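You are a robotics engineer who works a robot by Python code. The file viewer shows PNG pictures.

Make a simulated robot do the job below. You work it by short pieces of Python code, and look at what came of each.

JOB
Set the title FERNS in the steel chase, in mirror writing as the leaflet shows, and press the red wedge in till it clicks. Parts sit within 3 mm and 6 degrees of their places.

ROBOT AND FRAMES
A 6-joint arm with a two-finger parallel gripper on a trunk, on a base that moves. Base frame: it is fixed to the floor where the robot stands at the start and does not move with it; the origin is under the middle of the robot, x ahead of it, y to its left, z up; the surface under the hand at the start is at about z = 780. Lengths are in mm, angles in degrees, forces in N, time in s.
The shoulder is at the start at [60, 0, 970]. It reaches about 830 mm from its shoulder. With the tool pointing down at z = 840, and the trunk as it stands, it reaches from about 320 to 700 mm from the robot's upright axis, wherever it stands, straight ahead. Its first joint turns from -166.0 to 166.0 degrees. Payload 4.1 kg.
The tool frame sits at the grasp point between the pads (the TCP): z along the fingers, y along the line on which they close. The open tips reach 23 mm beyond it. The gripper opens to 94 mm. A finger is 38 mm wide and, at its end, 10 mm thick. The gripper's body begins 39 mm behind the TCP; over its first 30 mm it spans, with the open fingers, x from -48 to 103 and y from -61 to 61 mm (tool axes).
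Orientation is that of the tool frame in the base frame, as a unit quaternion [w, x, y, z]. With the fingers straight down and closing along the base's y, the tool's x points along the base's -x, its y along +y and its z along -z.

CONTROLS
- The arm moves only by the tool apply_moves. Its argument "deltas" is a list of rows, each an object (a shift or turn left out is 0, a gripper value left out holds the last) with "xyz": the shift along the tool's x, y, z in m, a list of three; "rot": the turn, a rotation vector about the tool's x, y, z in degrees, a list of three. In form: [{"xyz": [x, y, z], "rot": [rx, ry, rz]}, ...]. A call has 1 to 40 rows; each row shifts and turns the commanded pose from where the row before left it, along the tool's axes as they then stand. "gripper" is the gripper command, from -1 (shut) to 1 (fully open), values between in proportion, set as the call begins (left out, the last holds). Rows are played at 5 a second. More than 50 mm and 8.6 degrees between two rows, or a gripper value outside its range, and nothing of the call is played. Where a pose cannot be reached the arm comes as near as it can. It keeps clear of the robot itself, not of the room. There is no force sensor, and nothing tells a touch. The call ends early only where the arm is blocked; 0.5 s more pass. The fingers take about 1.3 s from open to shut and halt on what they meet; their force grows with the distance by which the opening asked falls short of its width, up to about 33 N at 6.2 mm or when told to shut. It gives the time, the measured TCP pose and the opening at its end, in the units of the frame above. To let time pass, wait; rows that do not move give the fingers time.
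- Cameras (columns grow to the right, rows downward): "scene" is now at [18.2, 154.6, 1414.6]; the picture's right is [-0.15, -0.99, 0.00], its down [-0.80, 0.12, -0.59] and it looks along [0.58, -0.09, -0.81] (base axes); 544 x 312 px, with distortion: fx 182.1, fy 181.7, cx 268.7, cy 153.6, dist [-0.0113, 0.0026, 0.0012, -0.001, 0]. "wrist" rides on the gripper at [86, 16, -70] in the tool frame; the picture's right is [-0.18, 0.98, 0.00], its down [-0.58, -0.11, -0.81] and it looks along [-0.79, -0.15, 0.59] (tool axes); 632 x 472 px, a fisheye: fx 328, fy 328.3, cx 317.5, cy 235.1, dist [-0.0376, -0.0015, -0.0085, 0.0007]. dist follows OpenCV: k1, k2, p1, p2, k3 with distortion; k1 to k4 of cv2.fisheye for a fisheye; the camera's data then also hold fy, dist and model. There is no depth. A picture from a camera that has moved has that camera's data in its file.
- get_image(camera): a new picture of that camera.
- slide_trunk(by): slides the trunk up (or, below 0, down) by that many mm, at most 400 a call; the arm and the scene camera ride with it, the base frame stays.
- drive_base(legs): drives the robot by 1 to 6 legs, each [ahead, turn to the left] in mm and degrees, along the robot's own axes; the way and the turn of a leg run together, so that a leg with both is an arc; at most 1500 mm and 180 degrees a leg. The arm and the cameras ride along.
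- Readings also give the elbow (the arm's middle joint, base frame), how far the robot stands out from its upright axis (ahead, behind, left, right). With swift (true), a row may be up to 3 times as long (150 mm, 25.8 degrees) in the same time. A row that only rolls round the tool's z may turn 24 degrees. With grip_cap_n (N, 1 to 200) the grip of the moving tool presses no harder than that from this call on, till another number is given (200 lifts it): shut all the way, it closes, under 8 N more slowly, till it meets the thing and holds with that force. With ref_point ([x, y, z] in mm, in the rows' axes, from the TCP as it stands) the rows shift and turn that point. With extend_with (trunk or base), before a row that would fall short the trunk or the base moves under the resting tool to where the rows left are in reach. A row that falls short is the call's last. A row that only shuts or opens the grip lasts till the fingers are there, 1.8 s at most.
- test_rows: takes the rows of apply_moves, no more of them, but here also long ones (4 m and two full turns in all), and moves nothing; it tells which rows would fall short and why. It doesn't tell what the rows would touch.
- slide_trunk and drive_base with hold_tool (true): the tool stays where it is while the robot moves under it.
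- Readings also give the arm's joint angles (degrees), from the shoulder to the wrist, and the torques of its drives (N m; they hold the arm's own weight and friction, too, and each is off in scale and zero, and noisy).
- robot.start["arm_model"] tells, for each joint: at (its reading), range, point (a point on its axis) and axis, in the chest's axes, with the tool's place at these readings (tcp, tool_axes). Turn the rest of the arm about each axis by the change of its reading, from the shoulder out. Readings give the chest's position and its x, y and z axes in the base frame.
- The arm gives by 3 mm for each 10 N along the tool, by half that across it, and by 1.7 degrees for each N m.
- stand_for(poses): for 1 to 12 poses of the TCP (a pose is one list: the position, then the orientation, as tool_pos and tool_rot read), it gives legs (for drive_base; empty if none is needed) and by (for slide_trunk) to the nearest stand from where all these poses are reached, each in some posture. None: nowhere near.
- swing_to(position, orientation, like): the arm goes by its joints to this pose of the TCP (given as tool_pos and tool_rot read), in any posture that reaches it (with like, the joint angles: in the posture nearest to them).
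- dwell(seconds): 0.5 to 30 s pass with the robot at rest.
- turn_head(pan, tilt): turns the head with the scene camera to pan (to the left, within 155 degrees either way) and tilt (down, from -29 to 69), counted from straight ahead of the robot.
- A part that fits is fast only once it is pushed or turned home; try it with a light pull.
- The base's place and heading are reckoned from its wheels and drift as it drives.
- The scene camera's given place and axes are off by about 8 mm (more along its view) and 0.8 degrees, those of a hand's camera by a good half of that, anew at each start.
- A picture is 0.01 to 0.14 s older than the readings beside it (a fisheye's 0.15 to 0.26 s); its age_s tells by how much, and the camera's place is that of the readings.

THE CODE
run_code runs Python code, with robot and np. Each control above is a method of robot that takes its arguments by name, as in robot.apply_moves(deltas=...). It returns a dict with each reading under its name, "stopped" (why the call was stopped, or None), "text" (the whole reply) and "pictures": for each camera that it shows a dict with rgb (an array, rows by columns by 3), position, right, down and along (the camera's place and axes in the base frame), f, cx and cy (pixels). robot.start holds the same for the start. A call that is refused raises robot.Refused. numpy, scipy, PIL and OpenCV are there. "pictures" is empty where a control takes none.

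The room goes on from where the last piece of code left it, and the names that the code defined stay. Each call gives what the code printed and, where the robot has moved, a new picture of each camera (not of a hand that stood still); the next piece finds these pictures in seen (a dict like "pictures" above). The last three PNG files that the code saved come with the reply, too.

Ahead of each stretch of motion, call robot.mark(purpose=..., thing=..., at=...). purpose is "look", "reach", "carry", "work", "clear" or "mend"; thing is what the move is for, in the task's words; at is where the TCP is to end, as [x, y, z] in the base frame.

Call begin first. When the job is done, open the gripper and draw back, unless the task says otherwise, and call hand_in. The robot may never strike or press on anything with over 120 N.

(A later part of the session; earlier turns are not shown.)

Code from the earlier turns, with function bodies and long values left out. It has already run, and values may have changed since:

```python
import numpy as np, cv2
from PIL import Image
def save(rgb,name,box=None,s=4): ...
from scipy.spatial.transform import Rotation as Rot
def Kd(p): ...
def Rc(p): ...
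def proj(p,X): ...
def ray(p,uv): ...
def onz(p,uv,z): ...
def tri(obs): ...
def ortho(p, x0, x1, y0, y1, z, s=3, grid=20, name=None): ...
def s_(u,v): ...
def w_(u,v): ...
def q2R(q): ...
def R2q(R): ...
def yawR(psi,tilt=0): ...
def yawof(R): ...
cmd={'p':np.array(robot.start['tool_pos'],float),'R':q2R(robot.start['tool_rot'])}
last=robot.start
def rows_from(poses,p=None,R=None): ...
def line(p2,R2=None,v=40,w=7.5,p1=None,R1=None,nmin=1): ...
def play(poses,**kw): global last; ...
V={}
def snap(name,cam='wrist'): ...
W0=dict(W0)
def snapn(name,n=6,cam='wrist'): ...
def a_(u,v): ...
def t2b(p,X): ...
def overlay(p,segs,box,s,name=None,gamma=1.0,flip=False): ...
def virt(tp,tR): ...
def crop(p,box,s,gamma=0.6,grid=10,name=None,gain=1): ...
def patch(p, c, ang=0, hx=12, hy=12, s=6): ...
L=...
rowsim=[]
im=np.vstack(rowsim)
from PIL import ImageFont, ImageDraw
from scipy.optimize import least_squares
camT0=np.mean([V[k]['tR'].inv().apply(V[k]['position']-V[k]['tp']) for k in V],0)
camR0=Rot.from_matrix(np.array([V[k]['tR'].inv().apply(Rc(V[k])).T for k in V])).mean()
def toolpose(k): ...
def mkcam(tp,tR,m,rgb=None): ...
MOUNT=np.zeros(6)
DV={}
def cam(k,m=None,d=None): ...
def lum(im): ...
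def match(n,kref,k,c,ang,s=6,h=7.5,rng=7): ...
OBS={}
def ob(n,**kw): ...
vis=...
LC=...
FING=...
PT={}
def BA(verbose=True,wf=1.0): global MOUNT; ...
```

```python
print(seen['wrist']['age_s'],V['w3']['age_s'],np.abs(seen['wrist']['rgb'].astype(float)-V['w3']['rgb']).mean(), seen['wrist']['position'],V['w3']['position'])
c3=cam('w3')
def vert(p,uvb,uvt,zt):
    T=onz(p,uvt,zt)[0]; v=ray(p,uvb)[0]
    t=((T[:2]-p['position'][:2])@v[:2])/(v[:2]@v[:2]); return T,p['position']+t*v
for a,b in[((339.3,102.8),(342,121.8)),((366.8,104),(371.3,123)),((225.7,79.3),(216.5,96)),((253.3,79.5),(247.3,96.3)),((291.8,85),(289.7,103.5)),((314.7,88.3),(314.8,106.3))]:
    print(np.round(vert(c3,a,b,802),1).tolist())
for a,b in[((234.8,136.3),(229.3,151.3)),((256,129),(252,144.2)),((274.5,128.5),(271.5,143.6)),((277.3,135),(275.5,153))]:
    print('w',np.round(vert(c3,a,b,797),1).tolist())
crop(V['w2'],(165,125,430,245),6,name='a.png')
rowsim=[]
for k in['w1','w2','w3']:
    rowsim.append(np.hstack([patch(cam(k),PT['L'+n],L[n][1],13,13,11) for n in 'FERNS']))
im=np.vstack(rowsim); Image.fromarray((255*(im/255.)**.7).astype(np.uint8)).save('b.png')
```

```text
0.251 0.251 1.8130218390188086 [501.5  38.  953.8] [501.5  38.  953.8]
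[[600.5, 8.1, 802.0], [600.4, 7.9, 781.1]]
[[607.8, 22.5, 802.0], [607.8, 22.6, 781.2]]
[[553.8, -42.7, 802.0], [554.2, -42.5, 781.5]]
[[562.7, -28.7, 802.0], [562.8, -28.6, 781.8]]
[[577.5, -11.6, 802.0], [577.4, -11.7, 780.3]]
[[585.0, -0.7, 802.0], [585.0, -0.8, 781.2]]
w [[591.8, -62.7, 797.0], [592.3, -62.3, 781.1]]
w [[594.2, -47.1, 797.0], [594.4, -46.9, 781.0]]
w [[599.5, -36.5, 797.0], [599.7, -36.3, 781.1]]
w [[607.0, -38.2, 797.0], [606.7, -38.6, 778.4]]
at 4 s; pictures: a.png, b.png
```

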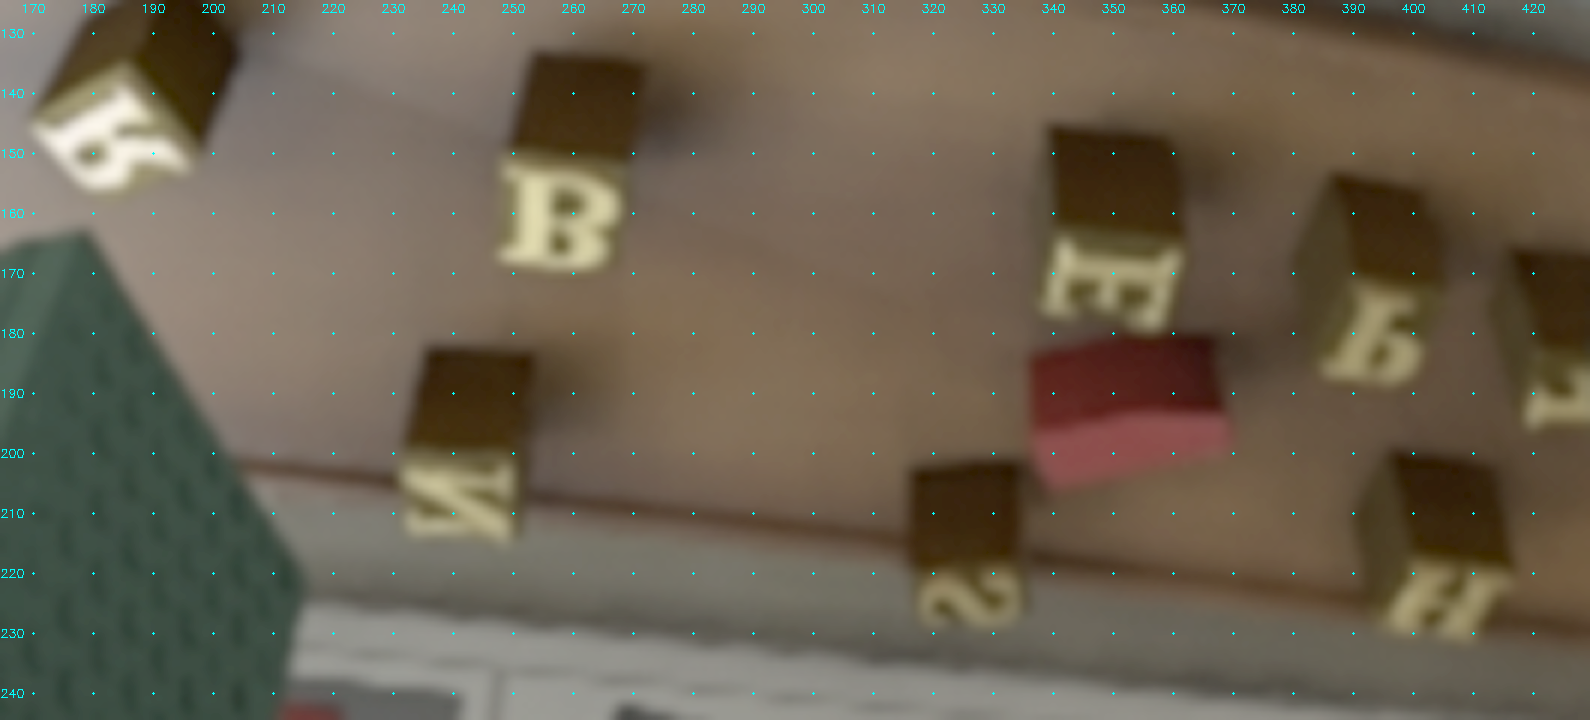

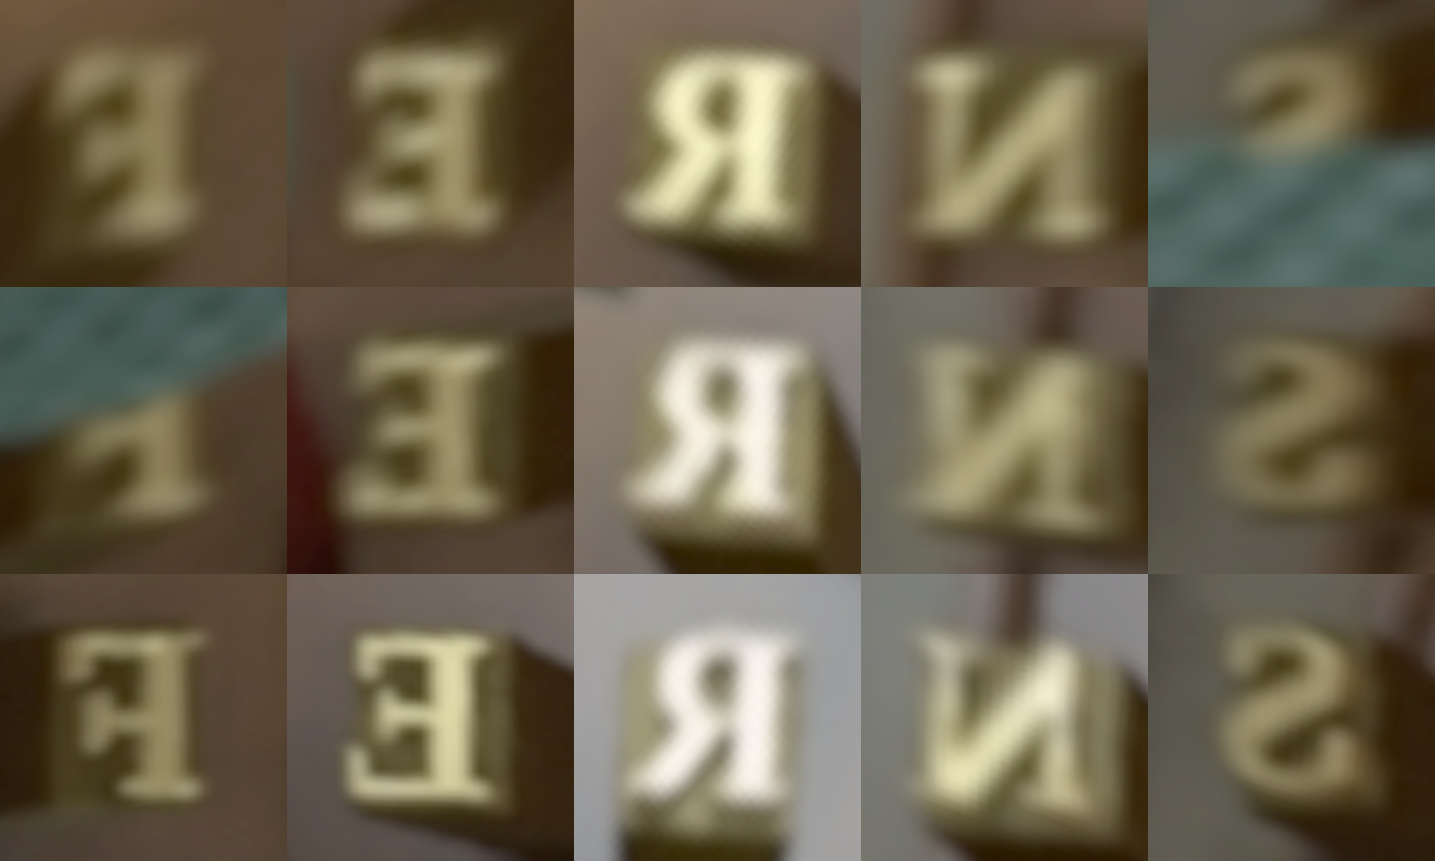

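```python
r=robot.dwell(seconds=0.5); print(r['clock'],r['tool_pos'],r['tool_rot'],r['joint angles'])
p=snapn('w3b'); print(p['position'],p['tp'],p['age_s'])
a=lum(V['w3']['rgb'])[70:210,200:390];b=lum(p['rgb'])[70:210,200:390]
Wm=np.eye(2,3,dtype=np.float32); cc,Wm=cv2.findTransformECC(a,b,Wm,cv2.MOTION_TRANSLATION); print(cc,Wm[:,2])
for i in range(3):
    r=robot.get_image(camera='wrist'); print({k:v for k,v in r.items() if k not in('pictures','text')})
```

```text
5.0 [579.5, -0.2, 884.0] [0.001, 0.132, 0.991, -0.001] [0.0, 35.8, 0.0, 84.9, -0.1, 59.4, 15.3]
[501.1  37.9 953.8] [ 5.797e+02 -1.000e-01  8.839e+02] 0.231
0.9744582542030031 [-7.051207  -2.9357347]
{'stopped': None, 'taken': ''}
{'stopped': None, 'taken': ''}
{'stopped': None, 'taken': ''}
at 5 s; pictures: scene, wrist
```

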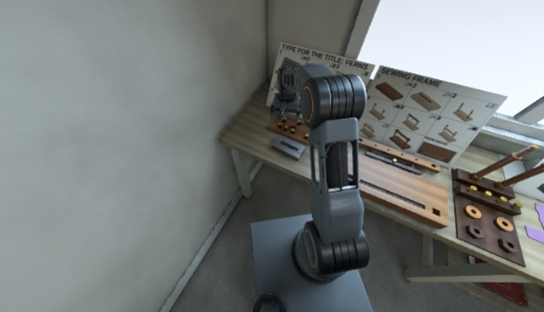

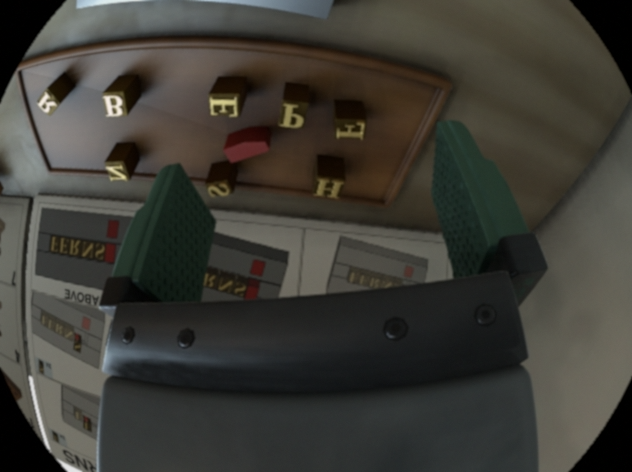

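```python
V['w3b']['tp']=np.array([579.5,-0.2,884.0]); V['w3b']['tR']=q2R([0.001,0.132,0.991,-0.001]); V['w3b'].pop('pose',None)
def track(ka,kb,uv,guess,h=7):
    A=lum(V[ka]['rgb']);B=lum(V[kb]['rgb'])
    q,st,er=cv2.calcOpticalFlowPyrLK(A.astype(np.uint8),B.astype(np.uint8),np.float32([uv]),np.float32([np.array(uv)+guess]),winSize=(2*h+1,2*h+1),maxLevel=0,flags=cv2.OPTFLOW_USE_INITIAL_FLOW)
    return q[0].astype(float)
for n in list(OBS):
    if 'w3' in OBS[n]:
        OBS[n]['w3b']=track('w3','w3b',OBS[n]['w3'],np.array([-7,-3]),h=10 if n[0]=='L' else 5); print(n,np.round(OBS[n]['w3b']-OBS[n]['w3'],1))
LOOSE={'w1','w2','w3'}
def BA(verbose=True,wf=1.0,sp=0.3,sr=0.08):
    global MOUNT
    ks=sorted({k for o in OBS.values() for k in o}); ns=list(OBS)
    grp=sorted({n[0] for n in ns if n[0].isupper()})
    x0=[*MOUNT,0,0,0,-28]
    for k in ks: x0+=list(DV.get(k,np.zeros(6)))
    zg={g:np.mean([PT[n][2] for n in ns if n[0]==g and n in PT] or [798]) for g in grp}
    x0+=[zg[g] for g in grp]
    for n in ns:
        if n not in PT:
            k=list(OBS[n])[0]; PT[n]=onz(cam(k),OBS[n][k],zg.get(n[0],790))[0]
        x0+=list(PT[n])
    x0=np.array(x0,float); o1=10;o2=o1+6*len(ks);o3=o2+len(grp)
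    IDX={k:[j for j,n in enumerate(ns) if k in OBS[n]] for k in ks}; UV={k:np.array([OBS[ns[j]][k] for j in IDX[k]]) for k in ks}
    def res(x,show=False):
        m=x[:6]; r=[m[:3]/3,m[3:]/0.4,x[6:9]/[0.7,0.7,0.5]]
        X=x[o3:].reshape(-1,3)
        for i,k in enumerate(ks):
            d=x[o1+6*i:o1+6*i+6]; r+=[d[:3]/5,d[3:]/0.7] if k in LOOSE else [d[:3]/sp,d[3:]/sr]
            idx=IDX[k]
            e=proj(cam(k,m,d),X[idx])-UV[k]; r.append(e.ravel()/0.4)
            if show: print(k,np.round(d,2),'rms %.2f'%np.sqrt((e**2).mean()),{ns[j]:np.round(a,1).tolist() for j,a in zip(idx,e) if np.abs(a).max()>0.8})
        r.append(np.array([(X[j,2]-x[o2+grp.index(n[0])])/0.05 for j,n in enumerate(ns) if n[0] in grp]))
        c=mkcam(np.zeros(3),Rot.identity(),m)
        FX=np.array([a for a,b in FING],float); FX=FX+np.sign(FX)*x[6:9]
        FX=np.vstack([FX,[[19+x[6],-46.95-x[7],x[9]],[19+x[6],46.95+x[7],x[9]]]])
        e=proj(c,FX)-np.array([b for a,b in FING]+[(138.5,282),(488.5,246.5)]); r.append(wf*e.ravel()/0.8)
        if show: print('fing',np.round(e,1).tolist())
        return np.concatenate(r)
    s=least_squares(res,x0,loss='soft_l1',f_scale=1.5); x=s.x
    sd=np.sqrt(np.diag(np.linalg.pinv(s.jac.T@s.jac)))
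    MOUNT=x[:6].copy()
    for i,k in enumerate(ks): DV[k]=x[o1+6*i:o1+6*i+6].copy()
    for j,n in enumerate(ns): PT[n]=x[o3+3*j:o3+3*j+3].copy()
    res(x,verbose); print('mount',np.round(MOUNT,2),'sd',np.round(sd[:6],2),'fing',np.round(x[6:10],2),'z',dict(zip(grp,np.round(x[o2:o3],2).tolist())),np.round(sd[o2:o3],2))
BA()
for n in PT: print(n,np.round(PT[n],1))
crop(V['w3b'],(200,70,390,210),8,name='c.png')
```

```text
Cfr [-7.1 -1.6]
Cfl [-3.1 -4.8]
LF [-5.9 -3.2]
LP [-7.2 -3.3]
LE [-7.9 -3.1]
LH [-5.5 -2.3]
LS [-6.4 -1.8]
LN [-6.5 -1.3]
LB [-7.6 -1.9]
LR [-6.4 -0.9]
w0 [ 0.01  0.    0.01  0.02 -0.01 -0.03] rms 0.29 {}
w1 [-2.95 -0.02  2.88 -0.18  0.08  0.11] rms 0.23 {}
w2 [-1.17 -1.76  2.15 -0.29  0.17 -0.03] rms 0.14 {}
w3 [-3.43 -1.36  1.1  -0.24  0.37 -0.29] rms 0.21 {}
w3b [ 0.01  0.01 -0.03 -0.01  0.    0.03] rms 0.61 {'Cfl': [-2.7, 0.1]}
fing [[-0.1, -0.1], [0.0, -0.6], [-0.2, -0.4], [0.5, 1.1], [0.2, 0.1], [-0.2, -0.0]]
mount [-2.07  1.41  1.72 -0.43 -0.28  0.01] sd [1.3  0.34 1.46 0.11 0.14 0.12] fing [ -1.01   0.67  -0.04 -28.39] z {'C': 805.71, 'L': 807.47} [1.47 1.45]
Cfr [457.2 -72.1 805.7]
Cfl [542.9  26.  805.7]
Cnl [489.9  72.1 805.7]
Cnr [404.  -26.  805.7]
CG1 [509.4  55.2 805.7]
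CG2 [523.2  43.2 805.7]
Cr1 [483.9  33.4 805.7]
Cr2 [492.1  42.2 805.7]
Crc [481.8  43.  805.7]
LF [605.1  10.  807.5]
LP [583.5 -14.5 807.5]
LE [558.9 -40.5 807.5]
LH [640.3 -19.4 807.5]
LS [609.3 -82.3 807.5]
LN [ 557.2 -138.3  807.5]
LB [520.4 -96.1 807.5]
LR [ 482.6 -137.3  807.5]
at 5 s; pictures: c.png
```

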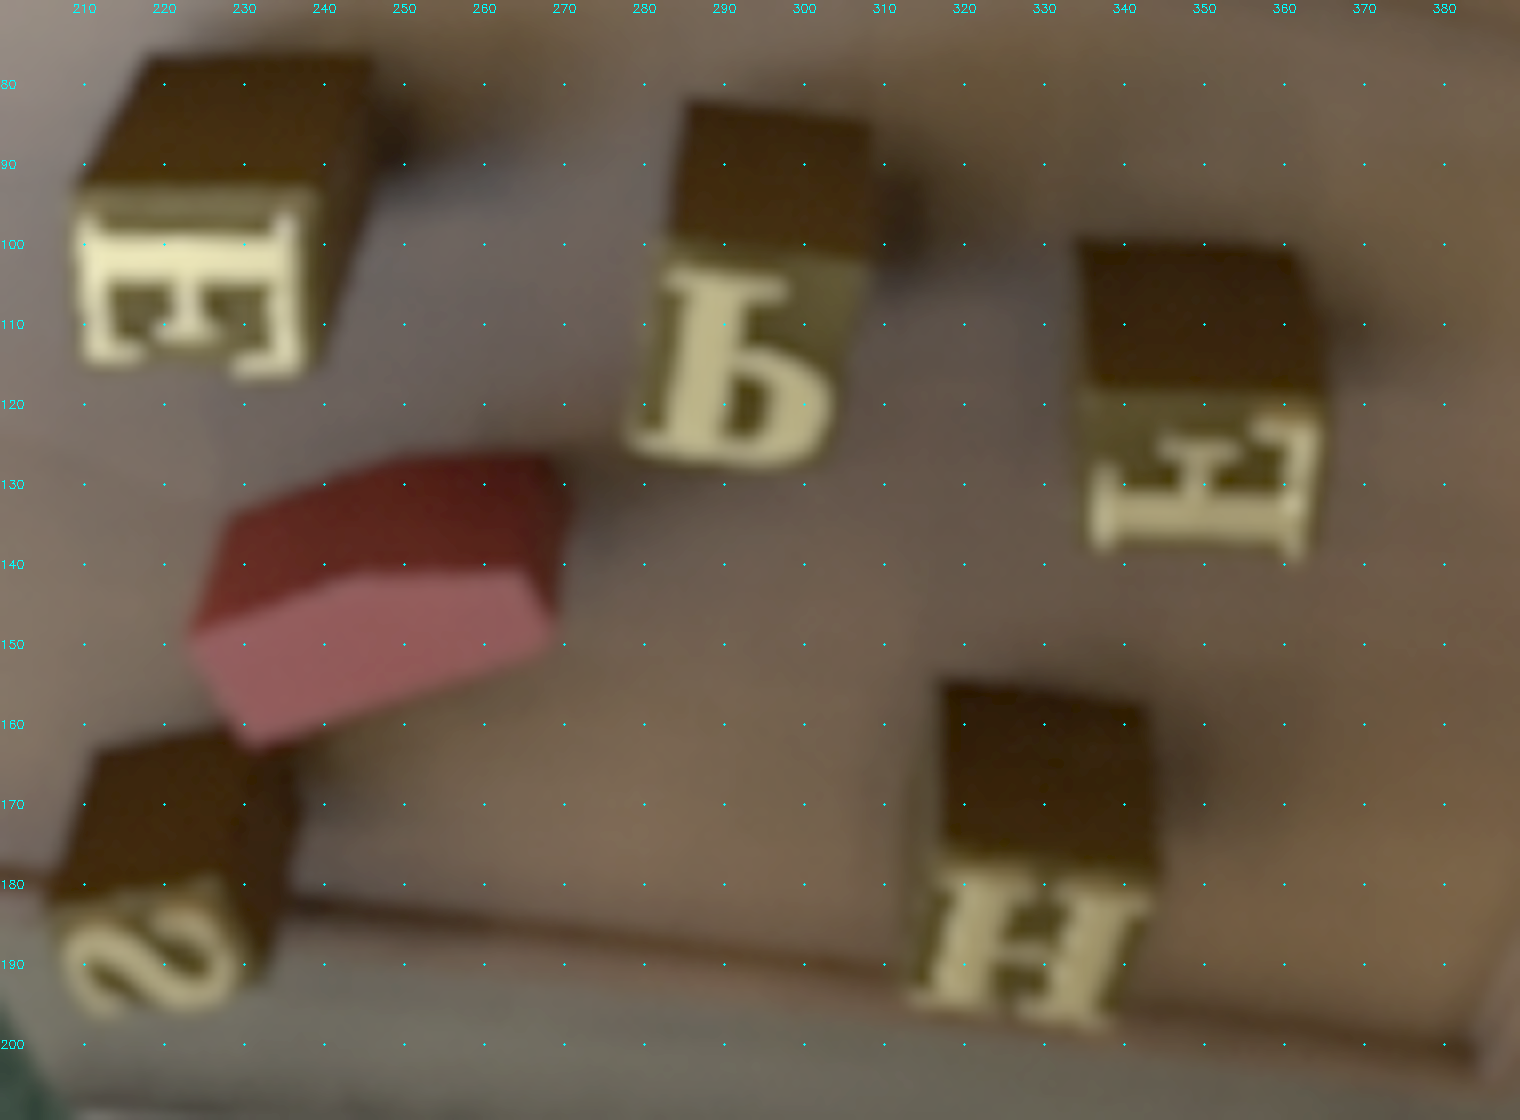

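```python
del OBS['Cfl']['w3b']
ob('Cr3',w2=(428.8,25.3));ob('Cr4',w2=(446.8,33.8));ob('CG3',w2=(247.3,11.6));ob('CG4',w2=(241.5,40.3))
BA(False)
def chaseframe():
    global CO,CU,CW,CZ,CANG
    a=(PT['Cfl']-PT['Cfr'])+(PT['CG1']-PT['CG3'])+(PT['CG2']-PT['CG4']); a[2]=0; CU=a/np.linalg.norm(a)  # along the slot, toward the wedge
    CW=np.array([CU[1],-CU[0],0])  # letter-up
    CO=(PT['CG1']+PT['CG2']+PT['CG3']+PT['CG4'])/4; CZ=CO[2]; CANG=np.degrees(np.arctan2(CU[1],CU[0]))
    print('chase',np.round(CO,2),'ang %.2f'%CANG)
chaseframe()
def toC(X): X=np.array(X,float); return np.stack([(X-CO)@CU,(X-CO)@CW,X[...,2]-CZ],-1)
def frC(u,w,z): return CO+CU*u+CW*w+np.array([0,0,z])
for n in PT:
    if n[0]=='C': print(n,np.round(toC(PT[n]),1))
def chaseview(k,z=0,s=10,hu=70,hw=20,g=.7):
    im=patch(cam(k),frC(0,0,z),CANG-90,hw,hu,s); im=(255*(im/255.)**g).astype(np.uint8)
    for u in range(-hu+10,hu,10):
        c=int((hu-u)*s); cv2.putText(im,str(u),(c-10,12),0,.4,(0,255,255),1)
        for w in range(-hw+5,hw,5): cv2.circle(im,(c,int((hw-w)*s)),1,(0,255,255),-1)
    return im
Image.fromarray(np.vstack([chaseview(k) for k in('w2','w1','w0')])).save('a.png')
for k in('w2','w1','w0'): print(k,np.round(toC(cam(k)['position']),1))
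```

```text
mount [-2.12  1.5   1.64 -0.4  -0.23  0.05] sd [1.31 0.34 1.47 0.11 0.14 0.12] fing [ -1.02   0.68  -0.04 -28.43] z {'C': 805.66, 'L': 807.19} [1.48 1.46]
chase [ 4.7323e+02 -2.6000e-01  8.0566e+02] ang 48.90
Cfr [-64.9  35.2  -0. ]
Cfl [64.9 35.3  0. ]
Cnl [ 64.9 -34.9   0. ]
Cnr [-65.1 -35.2   0. ]
CG1 [65.  -9.2 -0. ]
CG2 [65.1  9.1 -0. ]
Cr1 [ 31.8 -14.   -0. ]
Cr2 [ 43.8 -13.6   0. ]
Crc [ 37.7 -21.9   0. ]
Cr3 [ 31.6 -30.2   0. ]
Cr4 [ 43.8 -30.    0. ]
CG3 [-65.   -9.2   0. ]
CG4 [-65.1   9.3   0. ]
w2 [-40.3 -60.5 177.8]
w1 [-117.5  -25.3  238.4]
w0 [-321.5  -58.6  358.3]
at 5 s; pictures: a.png
```

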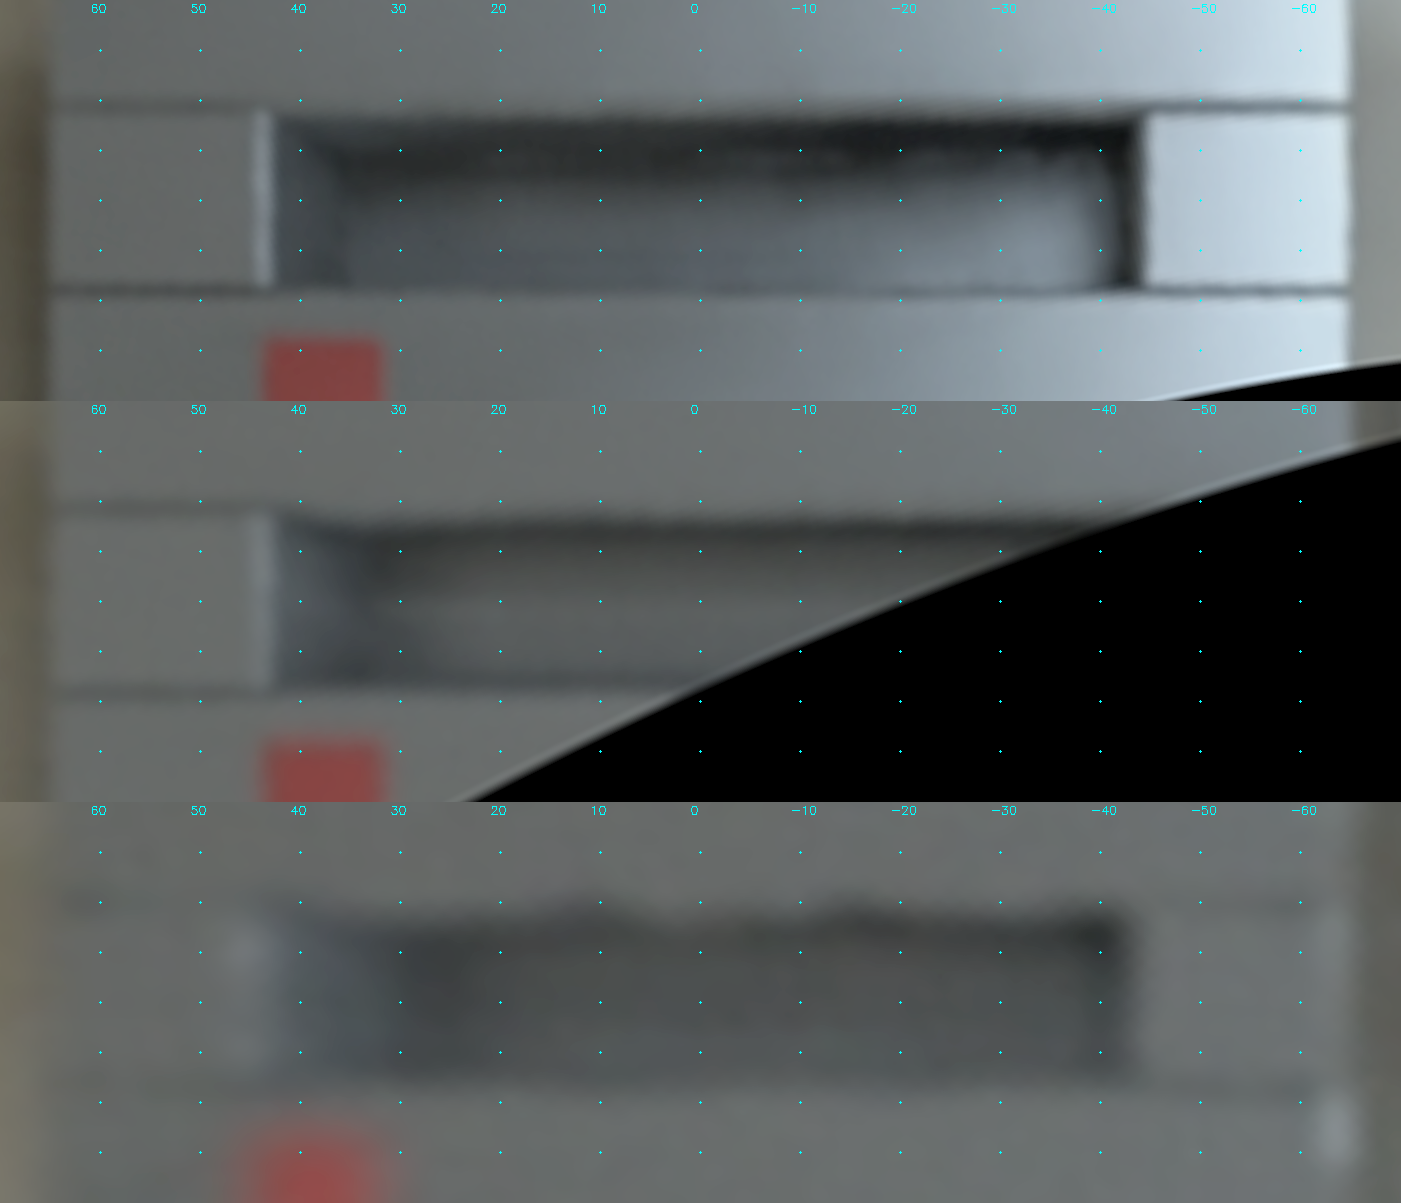

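```python
c3=cam('w3b')
T1,B1=vert(c3,(333.6,99.2),(335.3,118.2),805.6);T2,B2=vert(c3,(361.3,100.2),(365.5,118.5),805.6)
print(np.round([T1,B1,T2,B2],1),np.linalg.norm(T2-T1),np.degrees(np.arctan2(*(T2-T1)[1::-1])))
print(onz(c3,[(337.2,138.5),(361.3,139.7)],807.2))
def dirv(a): a=np.radians(a); return np.array([np.cos(a),np.sin(a),0])
def gval(mm): return 2*mm/94-1
def look(name,n=6):
    global last
    last=robot.dwell(seconds=0.5); p=snapn(name,n); p['open']=last['opening']; p['j']=last['joint angles']; p['tq']=last['joint torques']; p['cmd']=(cmd['p'].copy(),cmd['R'])
    print('rest',last['tool_pos'],'err',np.round(np.array(last['tool_pos'])-cmd['p'],1),'open',last['opening'])
    return p
upF=63.0
Fc=(T1+T2)/2+6.75*dirv(upF-90); print(Fc)
tgt=np.array([Fc[0],Fc[1],807.2+23+12])
robot.mark(purpose='reach',thing='type F',at=[Fc[0],Fc[1],823])
r=play(line(tgt,yawR(upF-90),v=15),gripper=gval(24))
p=look('f1')
crop(p,(230,100,400,320),6,name='a.png')
```

```text
[[594.9   6.1 805.6]
 [594.9   6.1 785. ]
 [601.7  20.7 805.6]
 [601.7  20.6 785.8]] 16.042791931063164 65.08216609314626
[[606.7835926    1.92557454 807.2       ]
 [613.09900889  13.7088303  807.2       ]]
[604.29634522  10.32972974 805.6       ]
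t 6.4 stopped None pos [604.3, 9.7, 841.4] err [ 0.  -0.6 -0.8] yaw -27.0 rot err [-0.17 -0.2   0.04] open 23.3
rest [604.1, 9.6, 841.6] err [-0.2 -0.7 -0.6] open 23.3
at 7 s; pictures: scene, wrist, a.png
```

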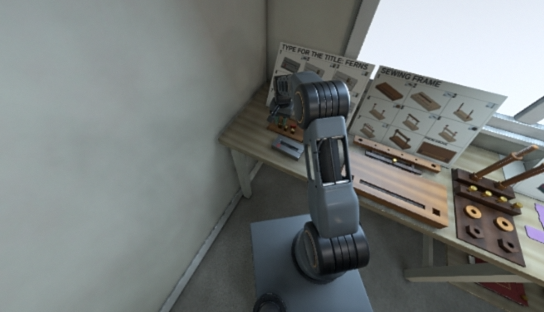

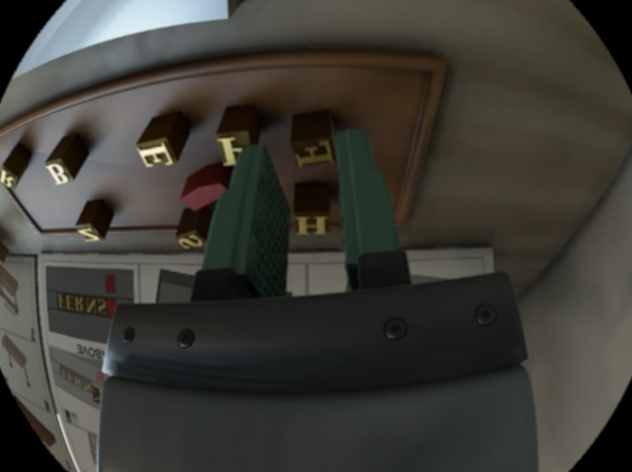

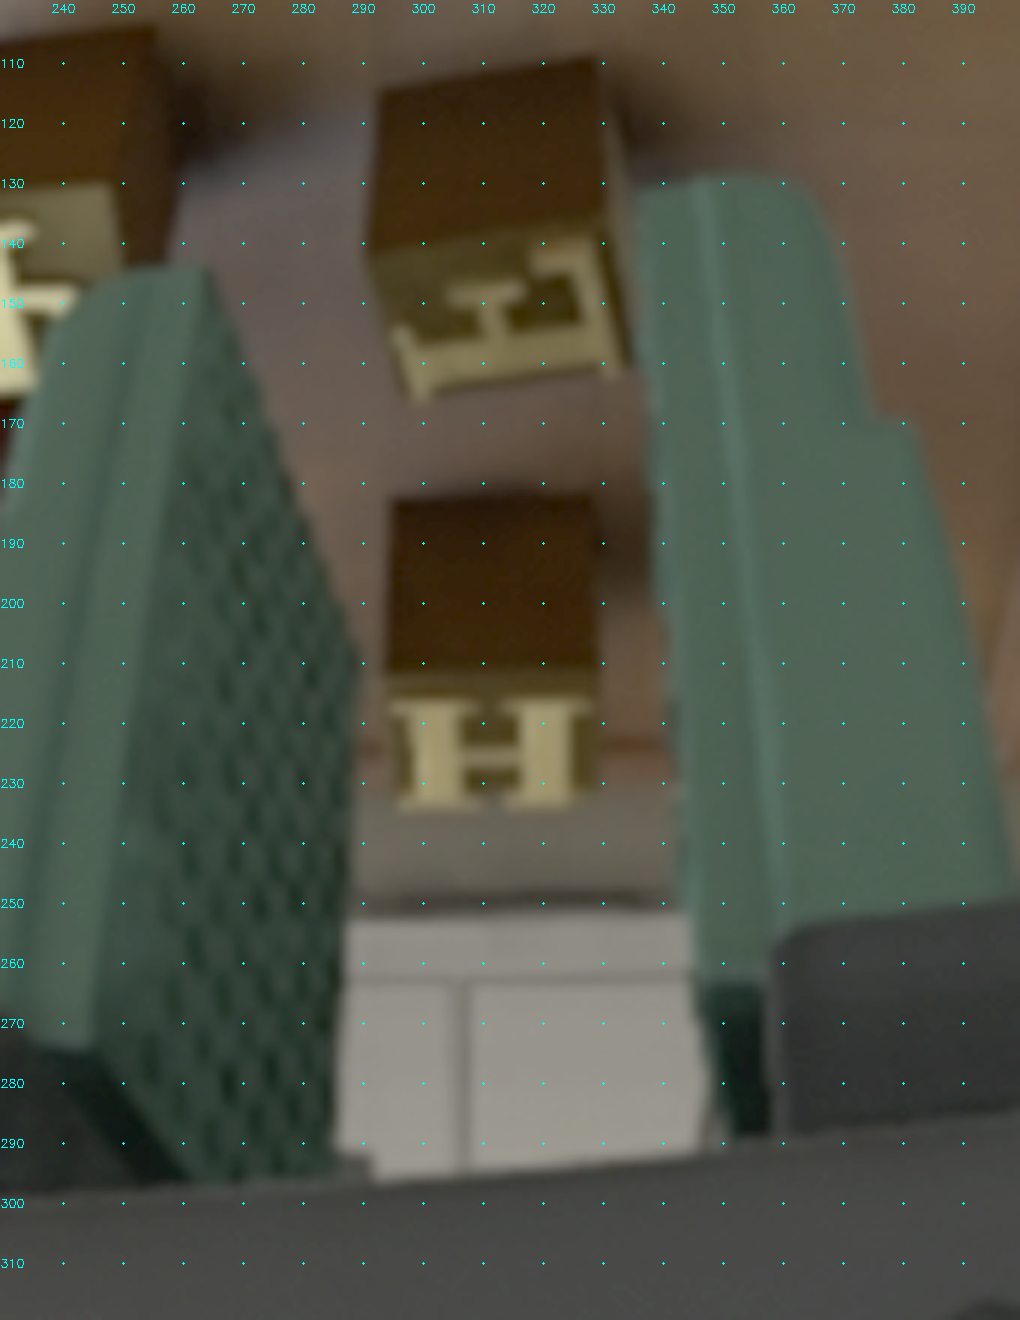

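```python
FG=[(1,-1,0,93.9,(179.3,162.8)),(-1,-1,0,93.9,(215.5,220.5)),(1,1,0,93.9,(437,121.8)),(-1,1,0,93.9,(430.5,191)),(1,-1,1,93.9,(138.5,282)),(1,1,1,93.9,(488.5,246.5)),
    (1,-1,0,23.3,(264.5,143.3)),(-1,-1,0,23.3,(289.8,209)),(1,-1,1,23.3,(244.7,274)),(1,1,0,23.3,(335.3,131)),(1,1,1,23.3,(346.5,263.5))]
def BA(verbose=True,wf=1.0,sp=0.35,sr=0.1):
    global MOUNT,ZG
    ks=sorted({k for o in OBS.values() for k in o}); ns=list(OBS)
    grp=sorted({n[0] for n in ns if n[0].isupper()})
    x0=[*MOUNT,0,0,0,-28]
    for k in ks: x0+=list(DV.get(k,np.zeros(6)))
    zg={g:np.mean([PT[n][2] for n in ns if n[0]==g and n in PT] or [798]) for g in grp}
    x0+=[zg[g] for g in grp]
    for n in ns:
        if n not in PT:
            k=list(OBS[n])[0]; PT[n]=onz(cam(k),OBS[n][k],zg.get(n[0],790))[0]
        x0+=list(PT[n])
    x0=np.array(x0,float); o1=10;o2=o1+6*len(ks);o3=o2+len(grp)
    IDX={k:[j for j,n in enumerate(ns) if k in OBS[n]] for k in ks}; UV={k:np.array([OBS[ns[j]][k] for j in IDX[k]]) for k in ks}
    def res(x,show=False):
        m=x[:6]; r=[m[:3]/3,m[3:]/0.4,x[6:9]/[0.7,0.7,0.4]]
        X=x[o3:].reshape(-1,3)
        for i,k in enumerate(ks):
            d=x[o1+6*i:o1+6*i+6]; r+=[d[:3]/5,d[3:]/0.7] if k in LOOSE else [d[:3]/sp,d[3:]/sr]
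            idx=IDX[k]
            e=proj(cam(k,m,d),X[idx])-UV[k]; r.append(e.ravel()/0.4)
            if show: print(k,np.round(d,2),'rms %.2f'%np.sqrt((e**2).mean()),{ns[j]:np.round(a,1).tolist() for j,a in zip(idx,e) if np.abs(a).max()>0.8})
        r.append(np.array([(X[j,2]-x[o2+grp.index(n[0])])/0.05 for j,n in enumerate(ns) if n[0] in grp]))
        c=mkcam(np.zeros(3),Rot.identity(),m)
        FX=np.array([[sx*(19+x[6]),sy*(o/2+x[7]),x[9] if t else 23+x[8]] for sx,sy,t,o,uv in FG])
        e=proj(c,FX)-np.array([f[4] for f in FG]); r.append(wf*e.ravel()/0.6)
        if show: print('fing',np.round(e,1).tolist())
        return np.concatenate(r)
    s=least_squares(res,x0,loss='soft_l1',f_scale=1.5); x=s.x
    sd=np.sqrt(np.diag(np.linalg.pinv(s.jac.T@s.jac)))
    MOUNT=x[:6].copy()
    for i,k in enumerate(ks): DV[k]=x[o1+6*i:o1+6*i+6].copy()
    for j,n in enumerate(ns): PT[n]=x[o3+3*j:o3+3*j+3].copy()
    ZG=dict(zip(grp,np.round(x[o2:o3],2).tolist()))
    res(x,verbose); print('mount',np.round(MOUNT,2),'sd',np.round(sd[:6],2),'fing',np.round(x[6:10],2),'z',ZG,np.round(sd[o2:o3],2))
ob('TF1',w3b=(333.6,99.2),f1=(292.7,114.2));ob('TF2',w3b=(361.3,100.2),f1=(328.7,108.7))
ob('UF1',w3b=(335.3,118.2),f1=(290.3,142.5));ob('UF2',w3b=(365.5,118.5),f1=(331.2,136.3))
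ob('TH1',w3b=(316.5,154.2),f1=(294.3,182.5));ob('TH2',w3b=(342.7,157.7),f1=(328.3,181.5))
ob('UH1',w3b=(317.2,177),f1=(293.7,211.7));ob('UH2',w3b=(344.8,179.5),f1=(329.5,210.8))
def addL(k,names,ref='w3b',rng=4):
    for n in names:
        c=onz(cam(ref),OBS['L'+n][ref],PT['L'+n][2])[0]
        uv,sc=match(n,ref,k,c,L[n][1],rng=rng); print(n,np.round(uv,1),round(sc,2),np.round(uv-proj(cam(k),PT['L'+n]),1))
        if sc>0.75: ob('L'+n,**{k:uv})
addL('f1','FEHBN')
BA()
for n in PT:
    if n[0] in 'TUL': print(n,np.round(PT[n],1))
chaseframe()
```

```text
F [312.9 155.8] 0.91 [ 0.3 -2. ]
E [153.8 154.1] 0.98 [-0.9 -1.8]
H [310.4 225.7] 0.97 [ 0.1 -1. ]
B [ 56.7 173.8] 0.97 [-1.1 -1.4]
N [ 87.6 234.9] 0.92 [-0.8 -1.2]
f1 [ 0.24 -0.18  0.07 -0.03 -0.05  0.06] rms 0.19 {}
w0 [ 0.02 -0.02 -0.02  0.   -0.01 -0.05] rms 0.29 {}
w1 [-3.72 -0.07  2.24 -0.27 -0.11  0.14] rms 0.24 {}
w2 [-1.86 -2.07  1.6  -0.27 -0.02  0.06] rms 0.11 {}
w3 [-4.39 -1.44  1.28 -0.07  0.16 -0.12] rms 0.07 {}
w3b [-0.21  0.22 -0.07  0.03  0.07 -0.01] rms 0.30 {'UF2': [0.2, 0.9], 'UH1': [-0.3, -1.2]}
fing [[-0.1, -0.3], [-0.0, -0.7], [-0.4, -0.8], [0.4, 0.8], [-0.0, -0.0], [-0.0, -0.5], [-0.0, 0.1], [-0.2, 0.1], [0.2, 0.0], [0.5, 0.6], [-0.3, 0.5]]
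mount [-1.72  1.42  0.88 -0.48 -0.17  0.  ] sd [0.39 0.19 0.58 0.08 0.13 0.11] fing [-8.800e-01  9.700e-01 -1.000e-02 -2.882e+01] z {'C': 806.24, 'L': 807.64, 'T': 783.93, 'U': 804.27} [0.79 0.72 1.15 1.  ]
LF [604.5  10.5 807.6]
LP [582.7 -14.1 807.6]
LE [558.1 -40.3 807.6]
LH [639.9 -19.  807.6]
LS [608.6 -82.  807.6]
LN [ 556.4 -138.   807.6]
LB [519.5 -95.8 807.6]
LR [ 481.7 -137.   807.6]
TF1 [594.9   6.5 783.9]
TF2 [602.4  21.  783.9]
UF1 [595.4   6.2 804.3]
UF2 [602.8  20.9 804.3]
TH1 [628.9 -21.3 783.9]
TH2 [639.5  -6.6 783.9]
UH1 [629.7 -21.3 804.3]
UH2 [640.   -6.8 804.3]
chase [4.7238e+02 2.4000e-01 8.0624e+02] ang 48.93
at 7 s; pictures: none, as the robot has not moved
```

```python
robot.mark(purpose='reach',thing='type F',at=[605,11,822.8])
r=play(line([605.0,11.0,822.8],yawR(-26.8),v=8))
r=play([(cmd['p'],cmd['R'])],gripper=-1,grip_cap_n=15)
p=look('f2')
crop(p,(240,120,390,300),7,name='a.png')
```

```text
t 8.0 stopped None pos [606.4, 10.1, 822.4] err [ 1.4 -0.9 -0.4] yaw -27.0 rot err [-0.16 -0.2  -0.16] open 23.3
t 9.0 stopped None pos [606.5, 10.3, 822.4] err [ 1.5 -0.7 -0.4] yaw -27.0 rot err [-0.16 -0.2  -0.16] open 16.3
rest [606.5, 10.3, 822.4] err [ 1.5 -0.7 -0.4] open 16.3
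at 10 s; pictures: scene, wrist, a.png
```

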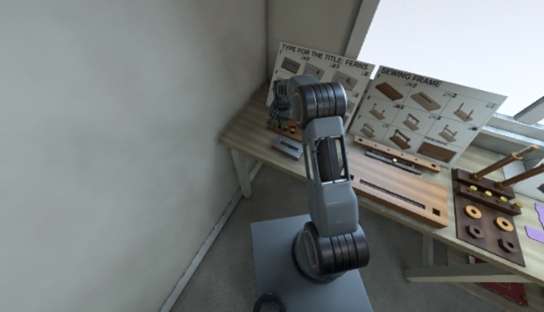

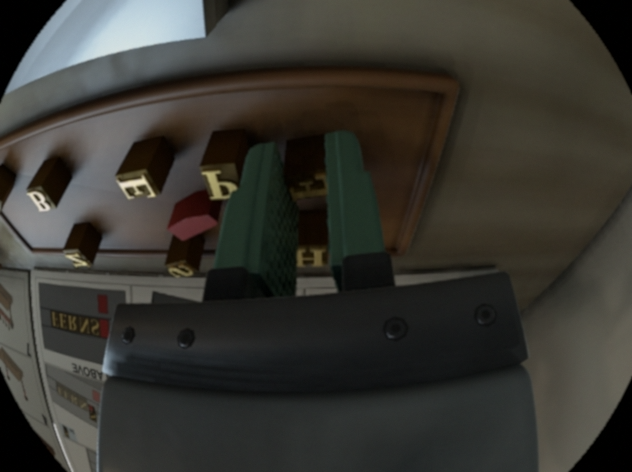

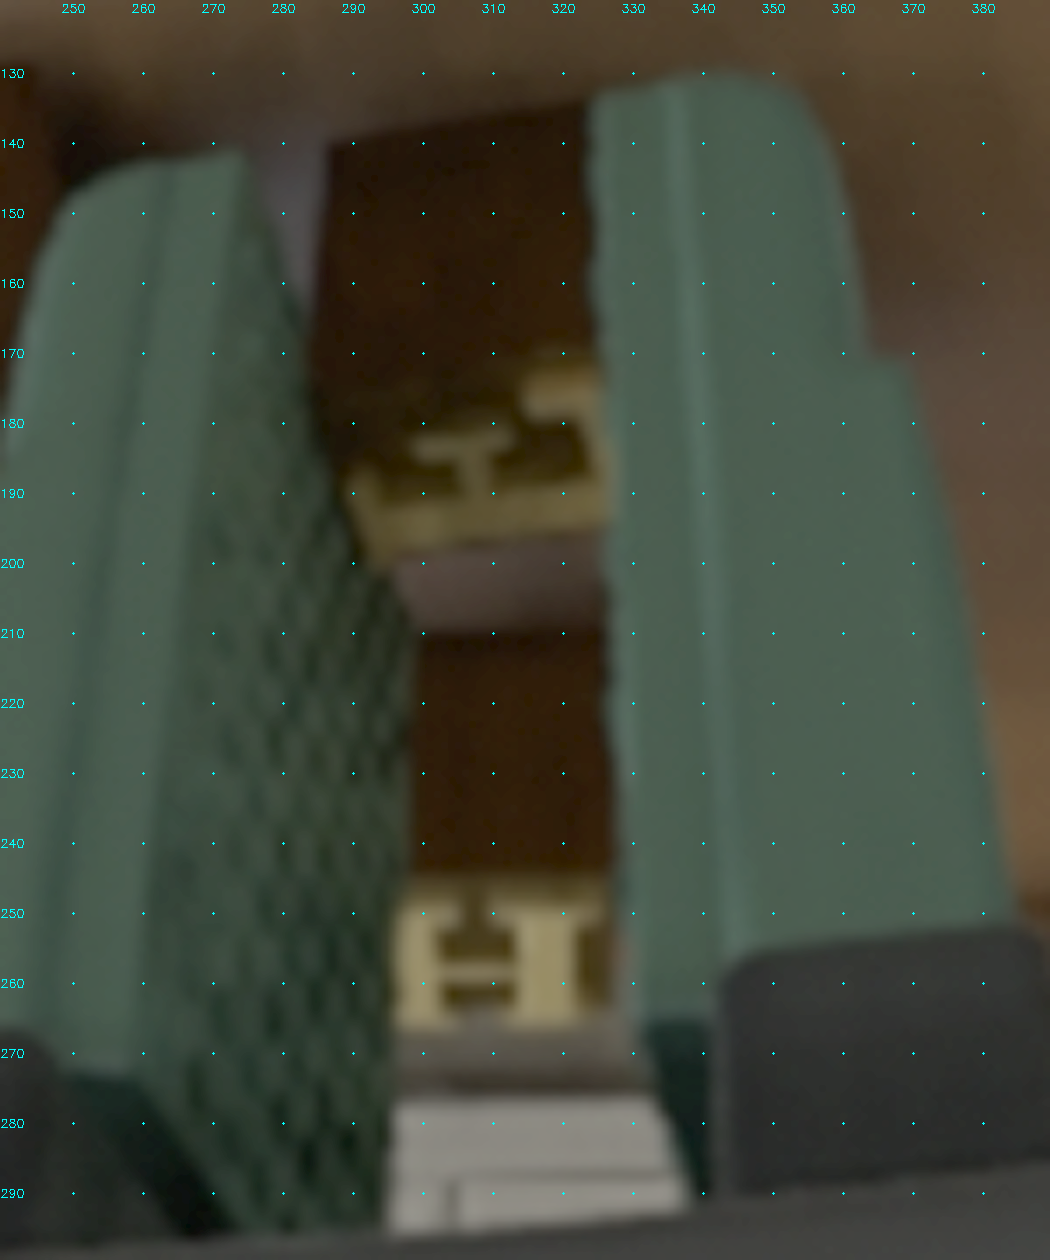

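```python
from scipy.ndimage import gaussian_filter1d
def path(wps,v=30,w=7.5,smooth=6,p1=None,R1=None):
    """wps: list of (pos,R); corners rounded (smooth, mm), eased at both ends"""
    p1=cmd['p'] if p1 is None else p1; R1=cmd['R'] if R1 is None else R1
    Ps=[np.array(p1,float)];Q=[R1.as_quat()]
    for p2,R2 in wps:
        pa=Ps[-1];Ra=Rot.from_quat(Q[-1]); p2=np.array(p2,float); rv=(Ra.inv()*R2).as_rotvec()
        n=max(2,int(np.hypot(np.linalg.norm(p2-pa),np.degrees(np.linalg.norm(rv))*v/w)/0.25))
        for a in np.arange(1,n+1)/n:
            Ps.append(pa+(p2-pa)*a); q=(Ra*Rot.from_rotvec(rv*a)).as_quat(); Q.append(q if q@Q[-1]>0 else -q)
    A=np.c_[np.array(Ps),np.array(Q)]; sg=smooth/0.25; pad=int(4*sg)
    A=np.vstack([np.repeat(A[:1],pad,0),A,np.repeat(A[-1:],pad,0)]); A=gaussian_filter1d(A,sg,axis=0,mode='nearest')
    Rs=Rot.from_quat(A[:,3:]); ds=np.maximum(np.linalg.norm(np.diff(A[:,:3],axis=0),axis=1)/v,np.degrees((Rs[:-1].inv()*Rs[1:]).magnitude())/w)
    s=np.r_[0,np.cumsum(ds)]; tot=s[-1]
    n=int(np.ceil(tot))
    while True:
        prof=np.minimum(1,np.minimum(np.arange(n)+.8,np.arange(n)[::-1]+.55)/2.2)
        if prof.sum()>=tot: break
        n+=1
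    si=np.cumsum(prof)/prof.sum()*tot
    out=[(A[i,:3].copy(),Rs[int(i)]) for i in np.minimum(np.searchsorted(s,si),len(s)-1)]
    out[-1]=(np.array(wps[-1][0],float),wps[-1][1]); return out
psiB=CANG-180; psiA=CANG
hov=frC(-37.3,0,38.5+7)
ps=path([([606,10.5,866],yawR(-27)),(hov+[0,0,16],yawR(psiB)),(hov,yawR(psiB))])
print(len(ps),np.round([np.r_[a,yawof(b)] for a,b in ps],1)); print(robot.test_rows(deltas=rows_from(ps))['text'])
robot.mark(purpose='carry',thing='type F',at=frC(-37.3,0,24).tolist())
r=play(ps)
p=look('f3')
crop(p,(190,40,440,260),5,name='a.png')
```

```text
18 [[ 6.052e+02  1.090e+01  8.334e+02 -2.680e+01]
 [ 6.057e+02  1.060e+01  8.570e+02 -2.700e+01]
 [ 5.967e+02  8.200e+00  8.661e+02 -3.310e+01]
 [ 5.857e+02  5.600e+00  8.662e+02 -4.030e+01]
 [ 5.748e+02  2.900e+00  8.663e+02 -4.760e+01]
 [ 5.638e+02  3.000e-01  8.665e+02 -5.480e+01]
 [ 5.528e+02 -2.400e+00  8.666e+02 -6.200e+01]
 [ 5.418e+02 -5.100e+00  8.667e+02 -6.930e+01]
 [ 5.308e+02 -7.800e+00  8.668e+02 -7.650e+01]
 [ 5.198e+02 -1.040e+01  8.670e+02 -8.370e+01]
 [ 5.088e+02 -1.310e+01  8.671e+02 -9.090e+01]
 [ 4.979e+02 -1.570e+01  8.672e+02 -9.820e+01]
 [ 4.869e+02 -1.840e+01  8.673e+02 -1.054e+02]
 [ 4.759e+02 -2.110e+01  8.674e+02 -1.126e+02]
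 [ 4.650e+02 -2.370e+01  8.676e+02 -1.198e+02]
 [ 4.540e+02 -2.640e+01  8.677e+02 -1.271e+02]
 [ 4.479e+02 -2.790e+01  8.589e+02 -1.310e+02]
 [ 4.479e+02 -2.790e+01  8.517e+02 -1.311e+02]]
every row is in reach
t 13.5 stopped None pos [448.7, -27.6, 850.4] err [ 0.8  0.3 -1.3] yaw -131.0 rot err [-0.05  0.1   0.1 ] open 16.3
rest [448.7, -27.5, 850.8] err [ 0.8  0.4 -0.9] open 16.3
at 14 s; pictures: scene, wrist, a.png
```

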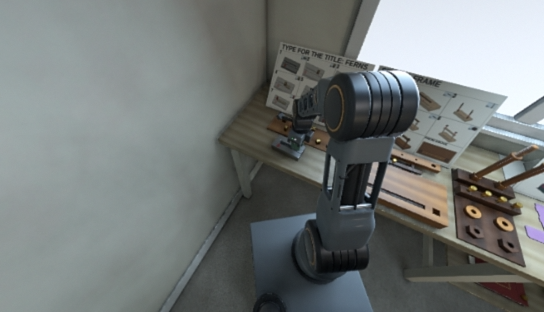

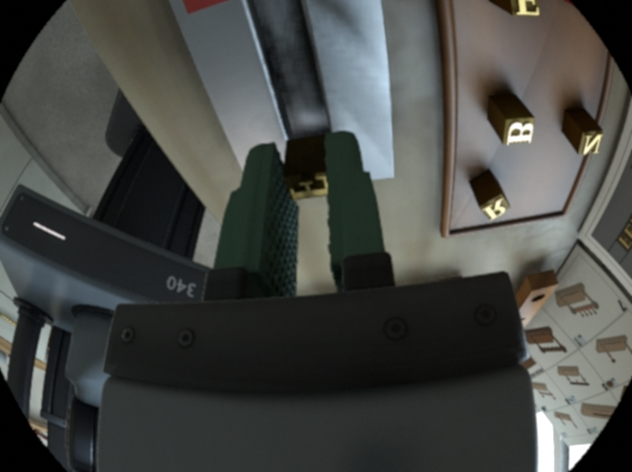

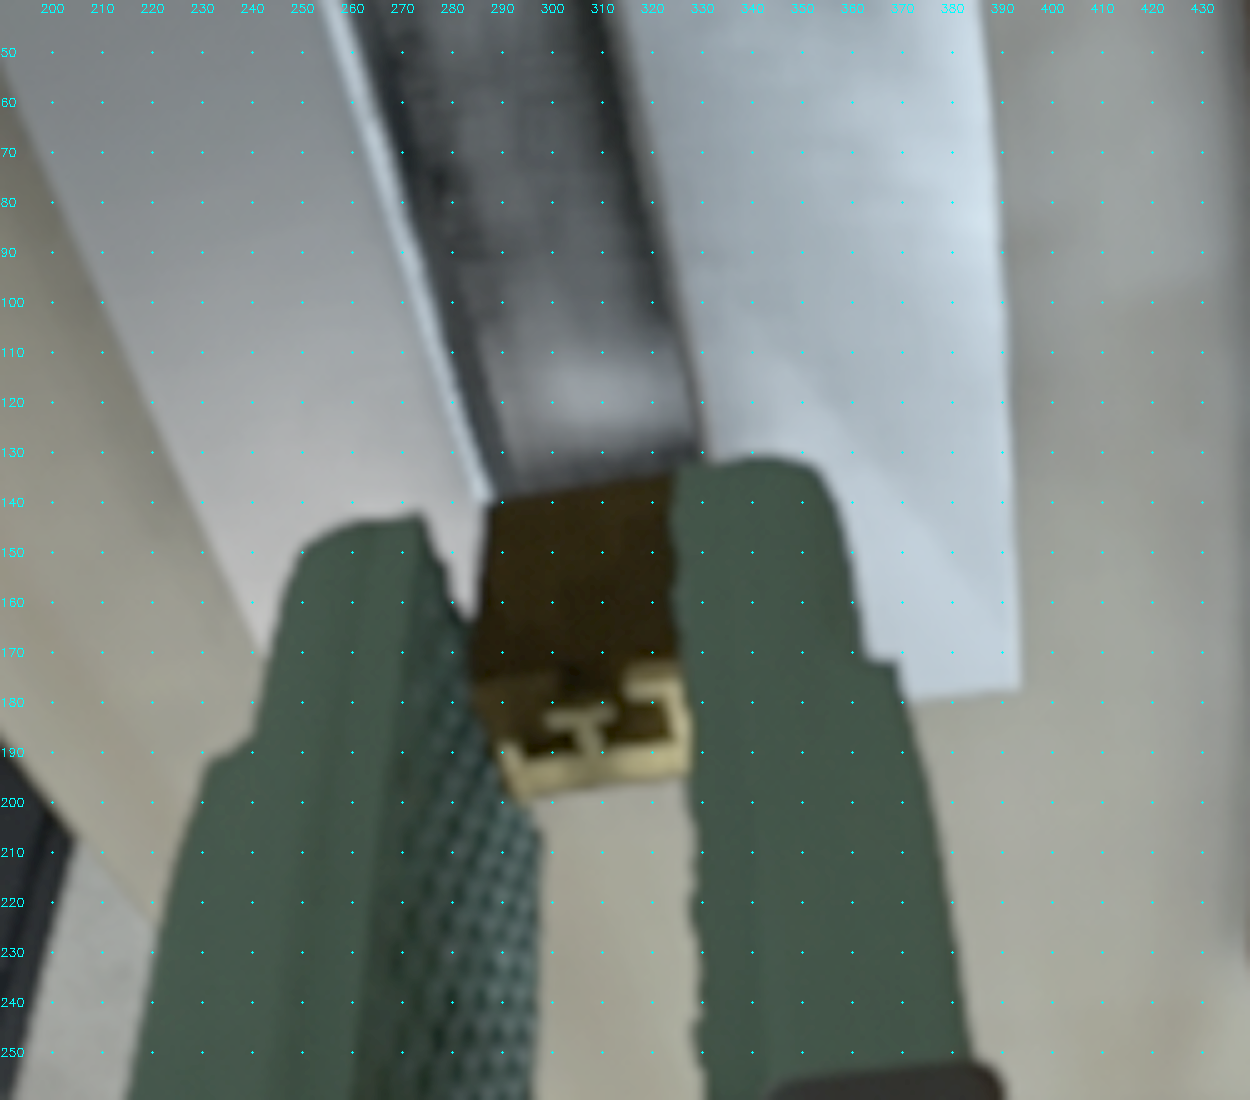

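```python
np.set_printoptions(suppress=True,linewidth=200)
addL('f2','EBN'); addL('f3','BNR',ref='w3b')
ob('Cfr',f3=(393.7,177.4))
ob('TF1',f2=(286.5,139.8))
crop(V['f3'],(160,0,330,60),8,name='a.png')
crop(V['f3'],(460,70,620,230),8,name='b.png',gamma=.8)
crop(V['f2'],(0,0,240,110),6,name='c.png',gamma=.8)
```

```text
E [134.4 186.3] 0.98 [0.1 2.5]
B [ 38.5 201.5] 0.95 [-0.4  1.9]
N [ 75.1 259.9] 0.93 [-0.3  1.5]
B [520.2 133.4] 0.98 [1.3 0.7]
N [591.8 145. ] 0.98 [1.3 0.6]
R [495.1 209.4] 0.99 [0.9 0.9]
at 14 s; pictures: a.png, b.png, c.png
```

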